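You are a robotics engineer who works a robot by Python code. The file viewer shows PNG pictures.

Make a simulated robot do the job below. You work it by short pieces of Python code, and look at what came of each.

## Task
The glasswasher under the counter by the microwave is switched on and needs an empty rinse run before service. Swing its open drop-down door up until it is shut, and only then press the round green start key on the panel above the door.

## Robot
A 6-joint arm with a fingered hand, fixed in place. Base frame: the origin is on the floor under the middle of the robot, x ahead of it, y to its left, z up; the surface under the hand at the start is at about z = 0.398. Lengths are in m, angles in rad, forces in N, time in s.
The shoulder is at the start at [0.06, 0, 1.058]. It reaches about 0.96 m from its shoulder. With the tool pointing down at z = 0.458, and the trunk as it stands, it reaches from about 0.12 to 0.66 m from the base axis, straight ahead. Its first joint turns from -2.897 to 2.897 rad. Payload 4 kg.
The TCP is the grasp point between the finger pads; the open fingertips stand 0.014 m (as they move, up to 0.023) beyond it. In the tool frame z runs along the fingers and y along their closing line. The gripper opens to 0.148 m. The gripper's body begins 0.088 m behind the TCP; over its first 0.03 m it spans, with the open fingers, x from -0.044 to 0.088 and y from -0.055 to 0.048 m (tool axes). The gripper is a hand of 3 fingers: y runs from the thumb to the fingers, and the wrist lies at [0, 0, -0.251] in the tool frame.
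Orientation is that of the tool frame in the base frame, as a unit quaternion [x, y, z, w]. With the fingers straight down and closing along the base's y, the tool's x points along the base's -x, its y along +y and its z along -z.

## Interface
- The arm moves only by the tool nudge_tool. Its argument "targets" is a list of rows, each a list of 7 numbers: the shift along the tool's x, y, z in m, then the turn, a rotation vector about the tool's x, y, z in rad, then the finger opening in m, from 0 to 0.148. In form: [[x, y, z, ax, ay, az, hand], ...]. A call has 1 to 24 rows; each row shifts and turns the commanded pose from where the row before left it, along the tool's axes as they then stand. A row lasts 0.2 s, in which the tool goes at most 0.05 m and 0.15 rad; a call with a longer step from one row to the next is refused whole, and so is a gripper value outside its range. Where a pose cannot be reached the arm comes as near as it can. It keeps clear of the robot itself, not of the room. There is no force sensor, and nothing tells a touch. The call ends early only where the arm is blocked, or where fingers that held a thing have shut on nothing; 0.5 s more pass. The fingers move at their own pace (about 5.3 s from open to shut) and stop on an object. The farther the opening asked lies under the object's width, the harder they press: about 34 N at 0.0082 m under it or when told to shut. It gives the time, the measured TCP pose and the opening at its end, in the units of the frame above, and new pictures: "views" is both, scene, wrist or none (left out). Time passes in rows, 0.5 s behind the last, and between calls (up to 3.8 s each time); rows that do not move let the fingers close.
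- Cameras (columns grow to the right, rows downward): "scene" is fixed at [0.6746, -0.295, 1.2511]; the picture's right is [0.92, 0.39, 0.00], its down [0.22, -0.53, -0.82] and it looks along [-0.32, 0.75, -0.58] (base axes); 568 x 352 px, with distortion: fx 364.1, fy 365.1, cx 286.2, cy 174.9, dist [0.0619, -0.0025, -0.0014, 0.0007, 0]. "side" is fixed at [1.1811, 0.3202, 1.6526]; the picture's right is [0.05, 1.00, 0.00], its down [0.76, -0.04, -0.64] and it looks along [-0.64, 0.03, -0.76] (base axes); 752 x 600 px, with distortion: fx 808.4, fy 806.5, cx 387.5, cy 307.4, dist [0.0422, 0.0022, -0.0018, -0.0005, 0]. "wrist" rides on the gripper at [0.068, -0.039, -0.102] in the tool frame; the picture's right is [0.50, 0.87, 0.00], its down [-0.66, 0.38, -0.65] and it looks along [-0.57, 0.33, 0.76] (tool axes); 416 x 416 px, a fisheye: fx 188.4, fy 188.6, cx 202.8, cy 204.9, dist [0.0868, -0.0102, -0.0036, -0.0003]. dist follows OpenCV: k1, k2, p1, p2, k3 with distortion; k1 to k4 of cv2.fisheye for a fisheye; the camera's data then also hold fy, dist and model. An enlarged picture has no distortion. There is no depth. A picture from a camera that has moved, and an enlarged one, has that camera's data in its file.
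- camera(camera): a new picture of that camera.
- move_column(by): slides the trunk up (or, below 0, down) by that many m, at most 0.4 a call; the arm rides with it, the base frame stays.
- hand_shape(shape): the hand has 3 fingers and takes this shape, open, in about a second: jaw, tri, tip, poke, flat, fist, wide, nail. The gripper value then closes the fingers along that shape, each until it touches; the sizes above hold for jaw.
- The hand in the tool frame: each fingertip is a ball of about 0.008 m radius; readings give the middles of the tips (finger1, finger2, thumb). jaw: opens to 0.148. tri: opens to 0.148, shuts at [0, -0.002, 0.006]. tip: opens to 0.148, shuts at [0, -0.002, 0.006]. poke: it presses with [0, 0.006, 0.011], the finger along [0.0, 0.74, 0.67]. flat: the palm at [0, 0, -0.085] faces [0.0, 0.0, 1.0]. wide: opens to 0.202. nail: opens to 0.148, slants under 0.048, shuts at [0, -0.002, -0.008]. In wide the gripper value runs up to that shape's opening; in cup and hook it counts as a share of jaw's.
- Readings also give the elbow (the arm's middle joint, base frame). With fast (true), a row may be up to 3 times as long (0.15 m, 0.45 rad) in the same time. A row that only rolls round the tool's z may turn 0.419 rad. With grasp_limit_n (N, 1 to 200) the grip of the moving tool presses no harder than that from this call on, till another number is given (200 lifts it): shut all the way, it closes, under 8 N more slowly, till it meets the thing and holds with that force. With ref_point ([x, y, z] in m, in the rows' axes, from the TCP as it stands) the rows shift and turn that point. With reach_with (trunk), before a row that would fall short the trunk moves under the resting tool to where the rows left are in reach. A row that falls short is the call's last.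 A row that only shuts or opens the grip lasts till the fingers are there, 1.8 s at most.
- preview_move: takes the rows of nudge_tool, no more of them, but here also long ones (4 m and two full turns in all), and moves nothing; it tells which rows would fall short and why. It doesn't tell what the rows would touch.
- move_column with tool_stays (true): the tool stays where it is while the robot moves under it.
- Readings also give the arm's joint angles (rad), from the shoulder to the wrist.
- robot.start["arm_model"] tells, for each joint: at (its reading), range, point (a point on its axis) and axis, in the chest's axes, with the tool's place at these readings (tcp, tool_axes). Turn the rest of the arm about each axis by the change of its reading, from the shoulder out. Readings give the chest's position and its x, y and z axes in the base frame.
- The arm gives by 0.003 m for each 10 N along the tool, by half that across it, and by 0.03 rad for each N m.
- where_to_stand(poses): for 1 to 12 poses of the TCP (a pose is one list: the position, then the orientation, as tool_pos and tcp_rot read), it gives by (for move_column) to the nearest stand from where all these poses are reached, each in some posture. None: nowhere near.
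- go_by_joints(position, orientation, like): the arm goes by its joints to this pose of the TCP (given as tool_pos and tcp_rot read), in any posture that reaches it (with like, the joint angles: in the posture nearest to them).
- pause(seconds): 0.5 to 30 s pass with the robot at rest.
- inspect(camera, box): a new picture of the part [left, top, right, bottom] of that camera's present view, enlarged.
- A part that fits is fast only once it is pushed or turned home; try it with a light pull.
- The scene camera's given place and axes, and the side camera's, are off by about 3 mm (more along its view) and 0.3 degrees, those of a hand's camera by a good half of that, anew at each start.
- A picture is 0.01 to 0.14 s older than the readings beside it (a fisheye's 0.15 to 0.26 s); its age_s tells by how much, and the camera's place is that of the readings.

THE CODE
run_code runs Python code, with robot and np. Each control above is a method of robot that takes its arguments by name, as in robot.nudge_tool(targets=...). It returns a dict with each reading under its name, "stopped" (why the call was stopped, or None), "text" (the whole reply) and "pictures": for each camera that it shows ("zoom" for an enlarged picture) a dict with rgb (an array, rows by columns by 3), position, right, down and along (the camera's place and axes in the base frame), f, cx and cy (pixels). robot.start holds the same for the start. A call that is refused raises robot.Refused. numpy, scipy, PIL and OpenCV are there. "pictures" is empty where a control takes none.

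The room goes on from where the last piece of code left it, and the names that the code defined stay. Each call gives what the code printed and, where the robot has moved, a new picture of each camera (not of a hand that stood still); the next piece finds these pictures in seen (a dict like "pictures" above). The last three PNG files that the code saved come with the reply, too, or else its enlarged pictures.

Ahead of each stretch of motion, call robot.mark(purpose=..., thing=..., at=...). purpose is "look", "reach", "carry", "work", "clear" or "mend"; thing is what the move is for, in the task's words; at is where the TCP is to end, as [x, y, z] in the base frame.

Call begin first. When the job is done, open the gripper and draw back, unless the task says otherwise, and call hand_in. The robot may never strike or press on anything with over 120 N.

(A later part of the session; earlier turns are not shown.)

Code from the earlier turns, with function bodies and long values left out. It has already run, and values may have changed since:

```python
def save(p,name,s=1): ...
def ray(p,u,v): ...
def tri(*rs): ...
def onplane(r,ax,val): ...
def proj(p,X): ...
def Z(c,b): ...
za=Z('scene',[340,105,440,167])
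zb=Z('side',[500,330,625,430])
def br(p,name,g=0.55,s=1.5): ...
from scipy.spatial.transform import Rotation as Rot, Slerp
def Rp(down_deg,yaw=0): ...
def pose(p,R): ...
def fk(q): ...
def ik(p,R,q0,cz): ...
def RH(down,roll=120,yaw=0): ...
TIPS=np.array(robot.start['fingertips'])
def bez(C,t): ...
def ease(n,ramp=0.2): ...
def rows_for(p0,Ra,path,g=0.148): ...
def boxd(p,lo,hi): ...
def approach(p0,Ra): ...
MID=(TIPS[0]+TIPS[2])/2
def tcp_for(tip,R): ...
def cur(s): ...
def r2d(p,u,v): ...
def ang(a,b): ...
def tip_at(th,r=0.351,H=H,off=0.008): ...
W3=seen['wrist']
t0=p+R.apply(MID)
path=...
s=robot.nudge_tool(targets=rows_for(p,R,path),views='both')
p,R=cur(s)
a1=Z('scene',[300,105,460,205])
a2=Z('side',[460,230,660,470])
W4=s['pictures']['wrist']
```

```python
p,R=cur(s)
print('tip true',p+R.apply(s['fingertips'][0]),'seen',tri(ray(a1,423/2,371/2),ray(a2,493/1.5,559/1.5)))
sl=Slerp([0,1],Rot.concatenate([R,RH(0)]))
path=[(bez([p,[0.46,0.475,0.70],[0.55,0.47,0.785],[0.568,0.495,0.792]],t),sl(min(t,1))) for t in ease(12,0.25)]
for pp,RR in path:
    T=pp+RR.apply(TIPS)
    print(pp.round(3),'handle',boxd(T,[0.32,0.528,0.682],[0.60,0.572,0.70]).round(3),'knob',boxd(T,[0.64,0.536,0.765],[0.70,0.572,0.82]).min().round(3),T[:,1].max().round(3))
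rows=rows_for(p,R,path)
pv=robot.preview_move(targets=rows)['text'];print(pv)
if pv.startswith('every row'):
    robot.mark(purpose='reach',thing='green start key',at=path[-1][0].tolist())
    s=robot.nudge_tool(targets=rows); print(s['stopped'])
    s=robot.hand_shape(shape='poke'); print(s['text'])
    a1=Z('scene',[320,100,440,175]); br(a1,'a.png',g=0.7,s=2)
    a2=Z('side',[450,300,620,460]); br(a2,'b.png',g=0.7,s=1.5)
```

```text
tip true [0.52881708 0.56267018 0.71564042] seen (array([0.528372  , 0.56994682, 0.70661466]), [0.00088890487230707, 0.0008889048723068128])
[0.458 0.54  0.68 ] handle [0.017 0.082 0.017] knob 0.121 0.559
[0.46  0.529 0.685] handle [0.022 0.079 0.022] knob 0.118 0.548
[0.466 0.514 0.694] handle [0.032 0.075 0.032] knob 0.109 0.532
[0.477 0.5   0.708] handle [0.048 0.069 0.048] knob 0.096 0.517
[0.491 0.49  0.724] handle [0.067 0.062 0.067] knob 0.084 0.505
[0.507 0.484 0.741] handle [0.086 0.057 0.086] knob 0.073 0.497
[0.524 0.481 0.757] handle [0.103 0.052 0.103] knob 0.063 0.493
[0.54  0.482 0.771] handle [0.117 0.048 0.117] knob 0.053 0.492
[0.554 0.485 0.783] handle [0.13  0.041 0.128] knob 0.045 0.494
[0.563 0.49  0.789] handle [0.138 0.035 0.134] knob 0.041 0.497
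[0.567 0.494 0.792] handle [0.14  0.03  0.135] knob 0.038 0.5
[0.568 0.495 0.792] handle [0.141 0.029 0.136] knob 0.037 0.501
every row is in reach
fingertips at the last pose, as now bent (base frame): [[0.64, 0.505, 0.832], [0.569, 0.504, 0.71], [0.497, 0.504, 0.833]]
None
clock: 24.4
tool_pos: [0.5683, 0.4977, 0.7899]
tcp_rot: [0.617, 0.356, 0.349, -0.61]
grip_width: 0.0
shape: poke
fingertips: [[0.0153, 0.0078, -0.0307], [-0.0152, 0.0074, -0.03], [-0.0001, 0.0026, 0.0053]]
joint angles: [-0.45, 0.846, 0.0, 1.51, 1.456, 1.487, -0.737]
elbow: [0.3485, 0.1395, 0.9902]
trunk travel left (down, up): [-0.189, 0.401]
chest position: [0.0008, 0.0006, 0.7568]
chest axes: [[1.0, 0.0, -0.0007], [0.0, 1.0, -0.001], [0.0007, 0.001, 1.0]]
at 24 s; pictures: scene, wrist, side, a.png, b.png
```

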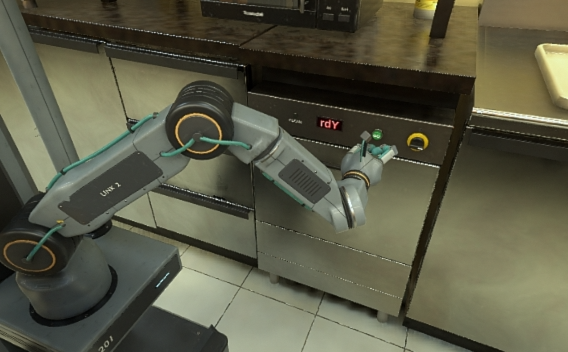

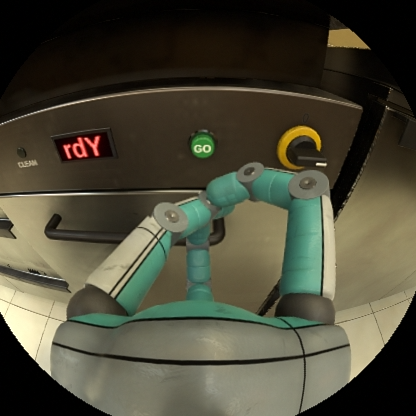

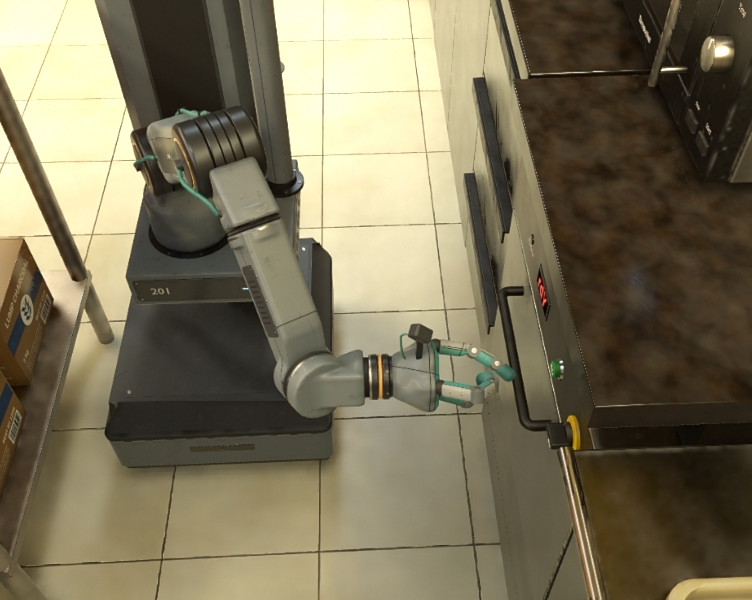

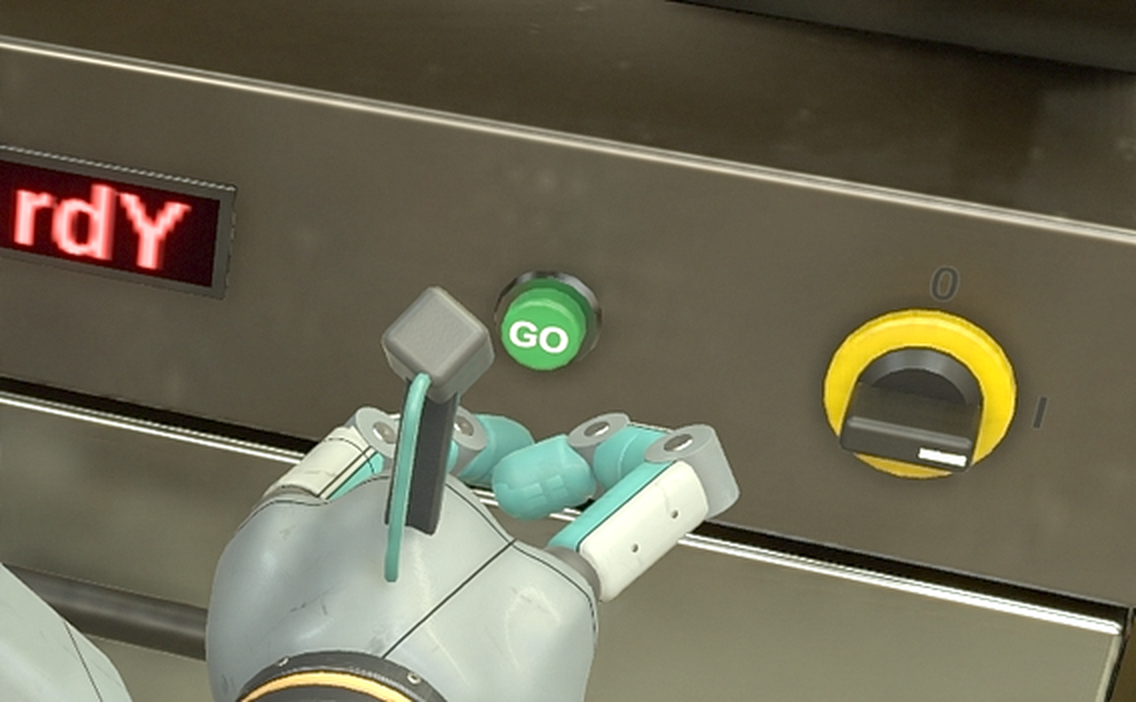

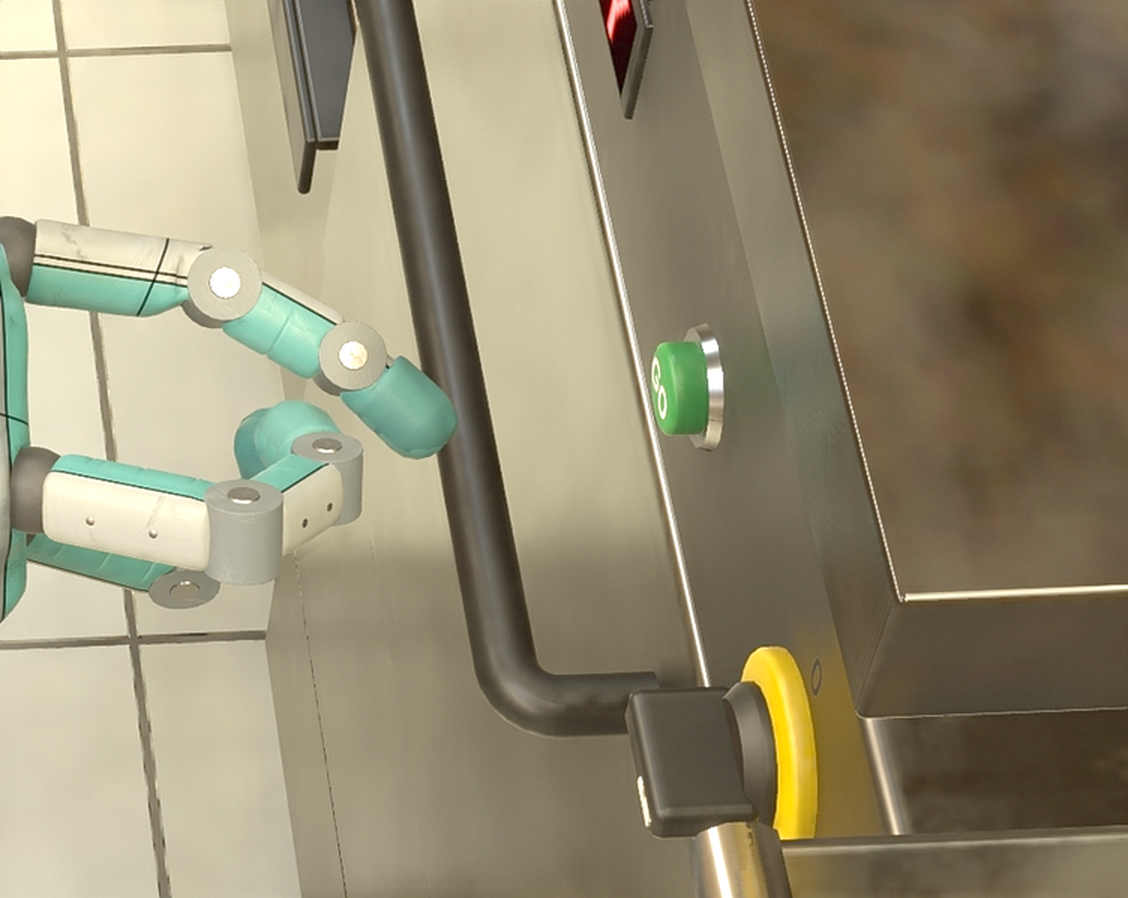

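```python
w5=Z('wrist',[168,110,238,180])
a=w5['rgb'].astype(int)
m=(a.min(2)>170)&(np.hypot(*np.meshgrid(np.arange(416)-208,np.arange(416)-225))<70)
ys,xs=np.nonzero(m);u,v=(xs.min()+xs.max())/2,(ys.min()+ys.max())/2;print(u,v)
rk=ray(w5,u,v)
print(onplane(rk,1,0.560),tri(rk,ray(zb,313,235)),tri(rk,ray(za,210,175)))
p,R=cur(s);tip=p+R.apply(s['fingertips'][2]);print('tip',tip, proj(a2,tip)*1.5, proj(a1,tip)*2)
print('key proj', proj(a2,[0.568,0.560,0.794])*1.5, proj(a1,[0.568,0.560,0.794])*2)
```

```text
205.0 241.5
[0.56799433 0.56       0.7955872 ] (array([0.56971352, 0.56561116, 0.7912836 ]), [0.0023740409062963166, 0.0023740409062962464]) (array([0.56938307, 0.53667794, 0.80424577]), [0.002190922979661392, 0.002190922979661426])
tip [0.57047654 0.50298864 0.78843271] [[394.20253854 399.64272964]] [[505.67569182 440.83006717]]
key proj [[638.07952572 367.47323709]] [[542.8741237  323.25509304]]
at 24 s; pictures: 055_zoom.png
```

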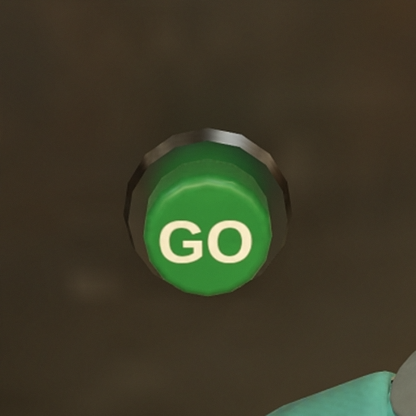

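```python
p,R=cur(s);tp=R.apply(s['fingertips'][2])
ys=[0.509,0.521,0.534,0.544,0.550,0.554,0.5565]
fr=[0.2,0.55,0.85,1,1,1,1]
t0=p+tp
path=[(np.array([t0[0]+(0.568-t0[0])*f,y,t0[2]+(0.795-t0[2])*f])-tp,R) for y,f in zip(ys,fr)]
rows=rows_for(p,R,path)
pv=robot.preview_move(targets=rows)['text'];print(pv)
if pv.startswith('every row'):
    robot.mark(purpose='work',thing='green start key',at=path[-1][0].tolist())
    s=robot.nudge_tool(targets=rows); print(s['text'])
    p,R=cur(s);print(p+R.apply(s['fingertips'][2]))
    a3=Z('side',[500,330,625,430])
    a4=Z('scene',[300,100,440,175])
```

```text
every row is in reach
fingertips at the last pose, as now bent (base frame): [[0.582, 0.522, 0.807], [0.566, 0.522, 0.782], [0.569, 0.557, 0.797]]
clock: 26.3
tool_pos: [0.5665, 0.5491, 0.8002]
tcp_rot: [0.616, 0.356, 0.348, -0.611]
grip_width: 0.0
shape: poke
fingertips: [[0.0159, 0.0091, -0.0338], [-0.0171, 0.0102, -0.032], [-0.0003, 0.0006, 0.0057]]
joint angles: [-0.532, 0.883, 0.0, 1.395, 1.531, 1.382, -0.641]
elbow: [0.3425, 0.1652, 0.9765]
joints allow a turn about the tool's z of: [3.665, -2.269]
trunk travel left (down, up): [-0.189, 0.401]
chest position: [0.0006, 0.0002, 0.7568]
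chest axes: [[1.0, -0.0002, -0.0005], [0.0002, 1.0, -0.0007], [0.0005, 0.0007, 1.0]]
[0.56683074 0.55479519 0.7995712 ]
at 28 s; pictures: scene, wrist, side, 058_zoom.png, 059_zoom.png
```

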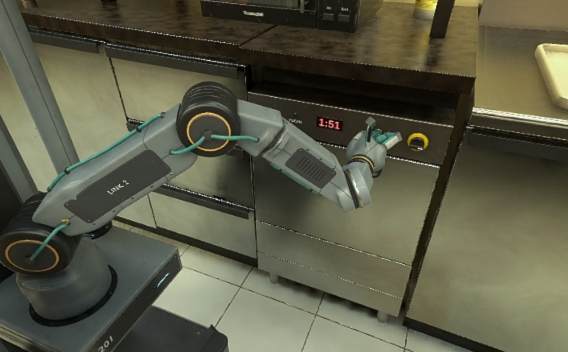

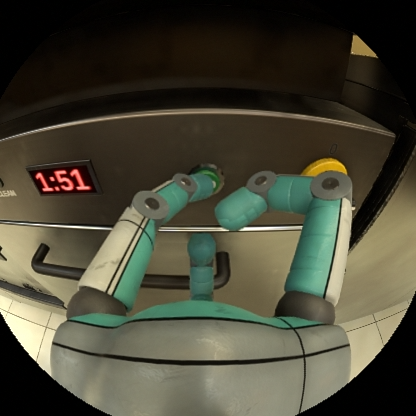

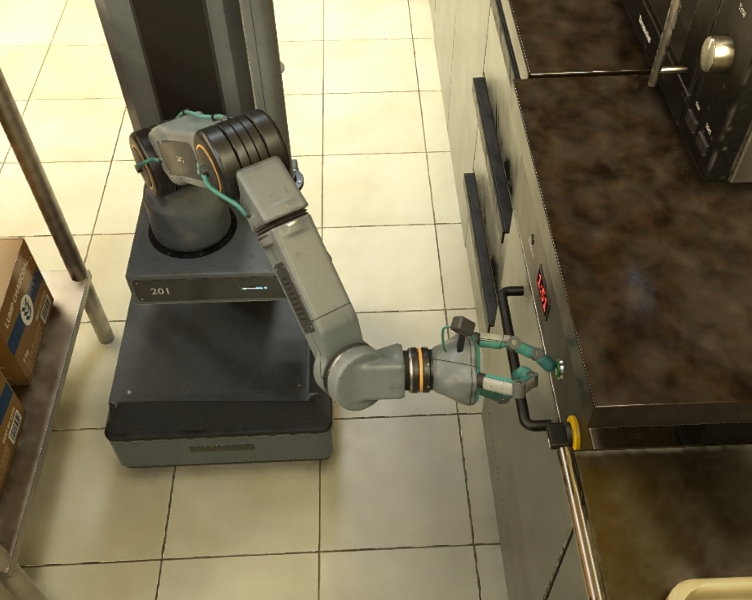

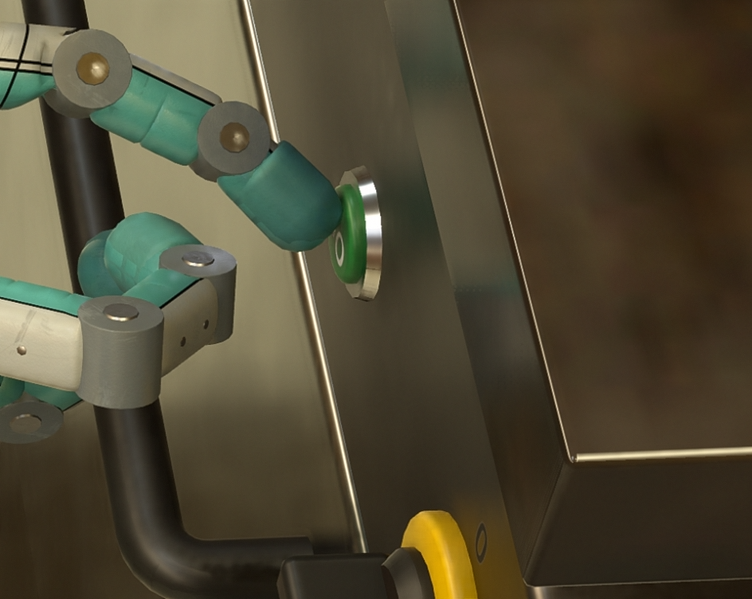

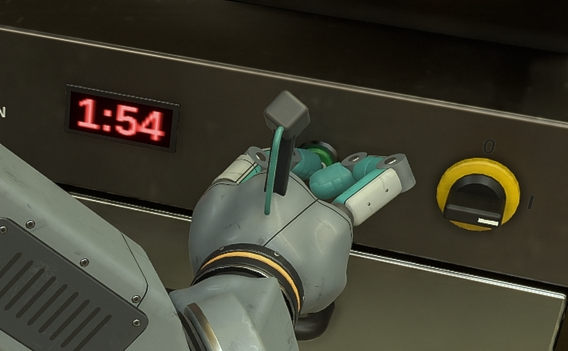

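```python
p,R=cur(s)
path=[(p+np.array([0,-0.14,0])*t,R) for t in ease(7,0.3)]
rows=rows_for(p,R,path)
pv=robot.preview_move(targets=rows)['text'];print(pv)
if pv.startswith('every row'):
    robot.mark(purpose='clear',thing='green start key',at=path[-1][0].tolist())
    s=robot.nudge_tool(targets=rows); print(s['stopped'])
    s=robot.hand_shape(shape='jaw'); print(s['text'])
    a4=Z('scene',[280,95,460,205])
```

```text
every row is in reach
fingertips at the last pose, as now bent (base frame): [[0.583, 0.38, 0.807], [0.566, 0.38, 0.779], [0.566, 0.418, 0.798]]
None
clock: 33.2
tool_pos: [0.5652, 0.4114, 0.7957]
tcp_rot: [0.616, 0.355, 0.347, -0.611]
grip_width: 0.1456
shape: jaw
fingertips: [[0.0686, 0.0396, 0.0059], [-0.0693, 0.0405, 0.0063], [0.0001, -0.0801, 0.0074]]
joint angles: [-0.307, 0.77, 0.0, 1.667, 1.306, 1.635, -0.848]
elbow: [0.347, 0.0913, 1.0116]
trunk travel left (down, up): [-0.189, 0.401]
chest position: [0.0008, 0.0004, 0.7568]
chest axes: [[1.0, 0.0, -0.0007], [0.0, 1.0, -0.0008], [0.0007, 0.0008, 1.0]]
at 34 s; pictures: scene, wrist, side, 064_zoom.png
```

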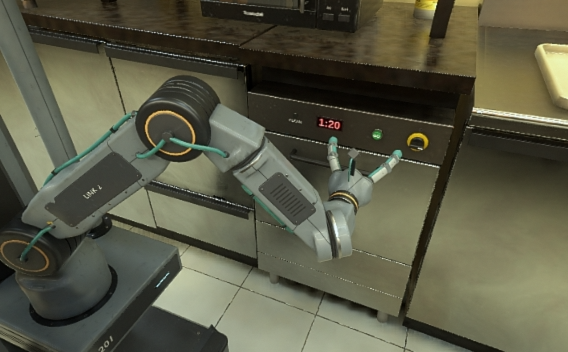

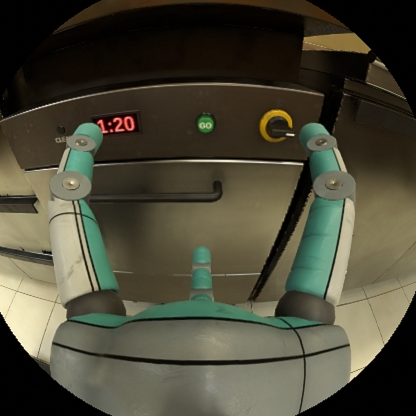

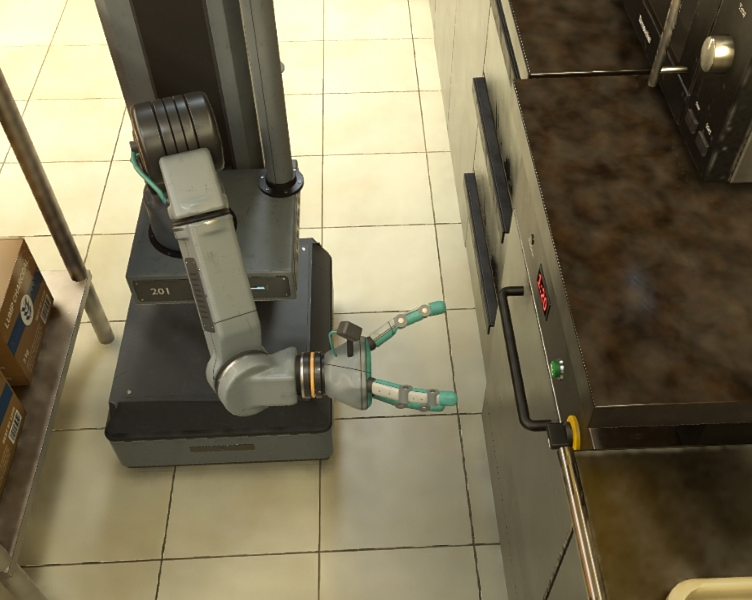

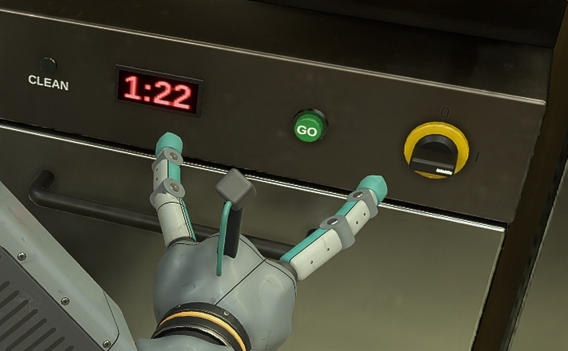

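Request:
hand_in()

```text
Handed in.
```

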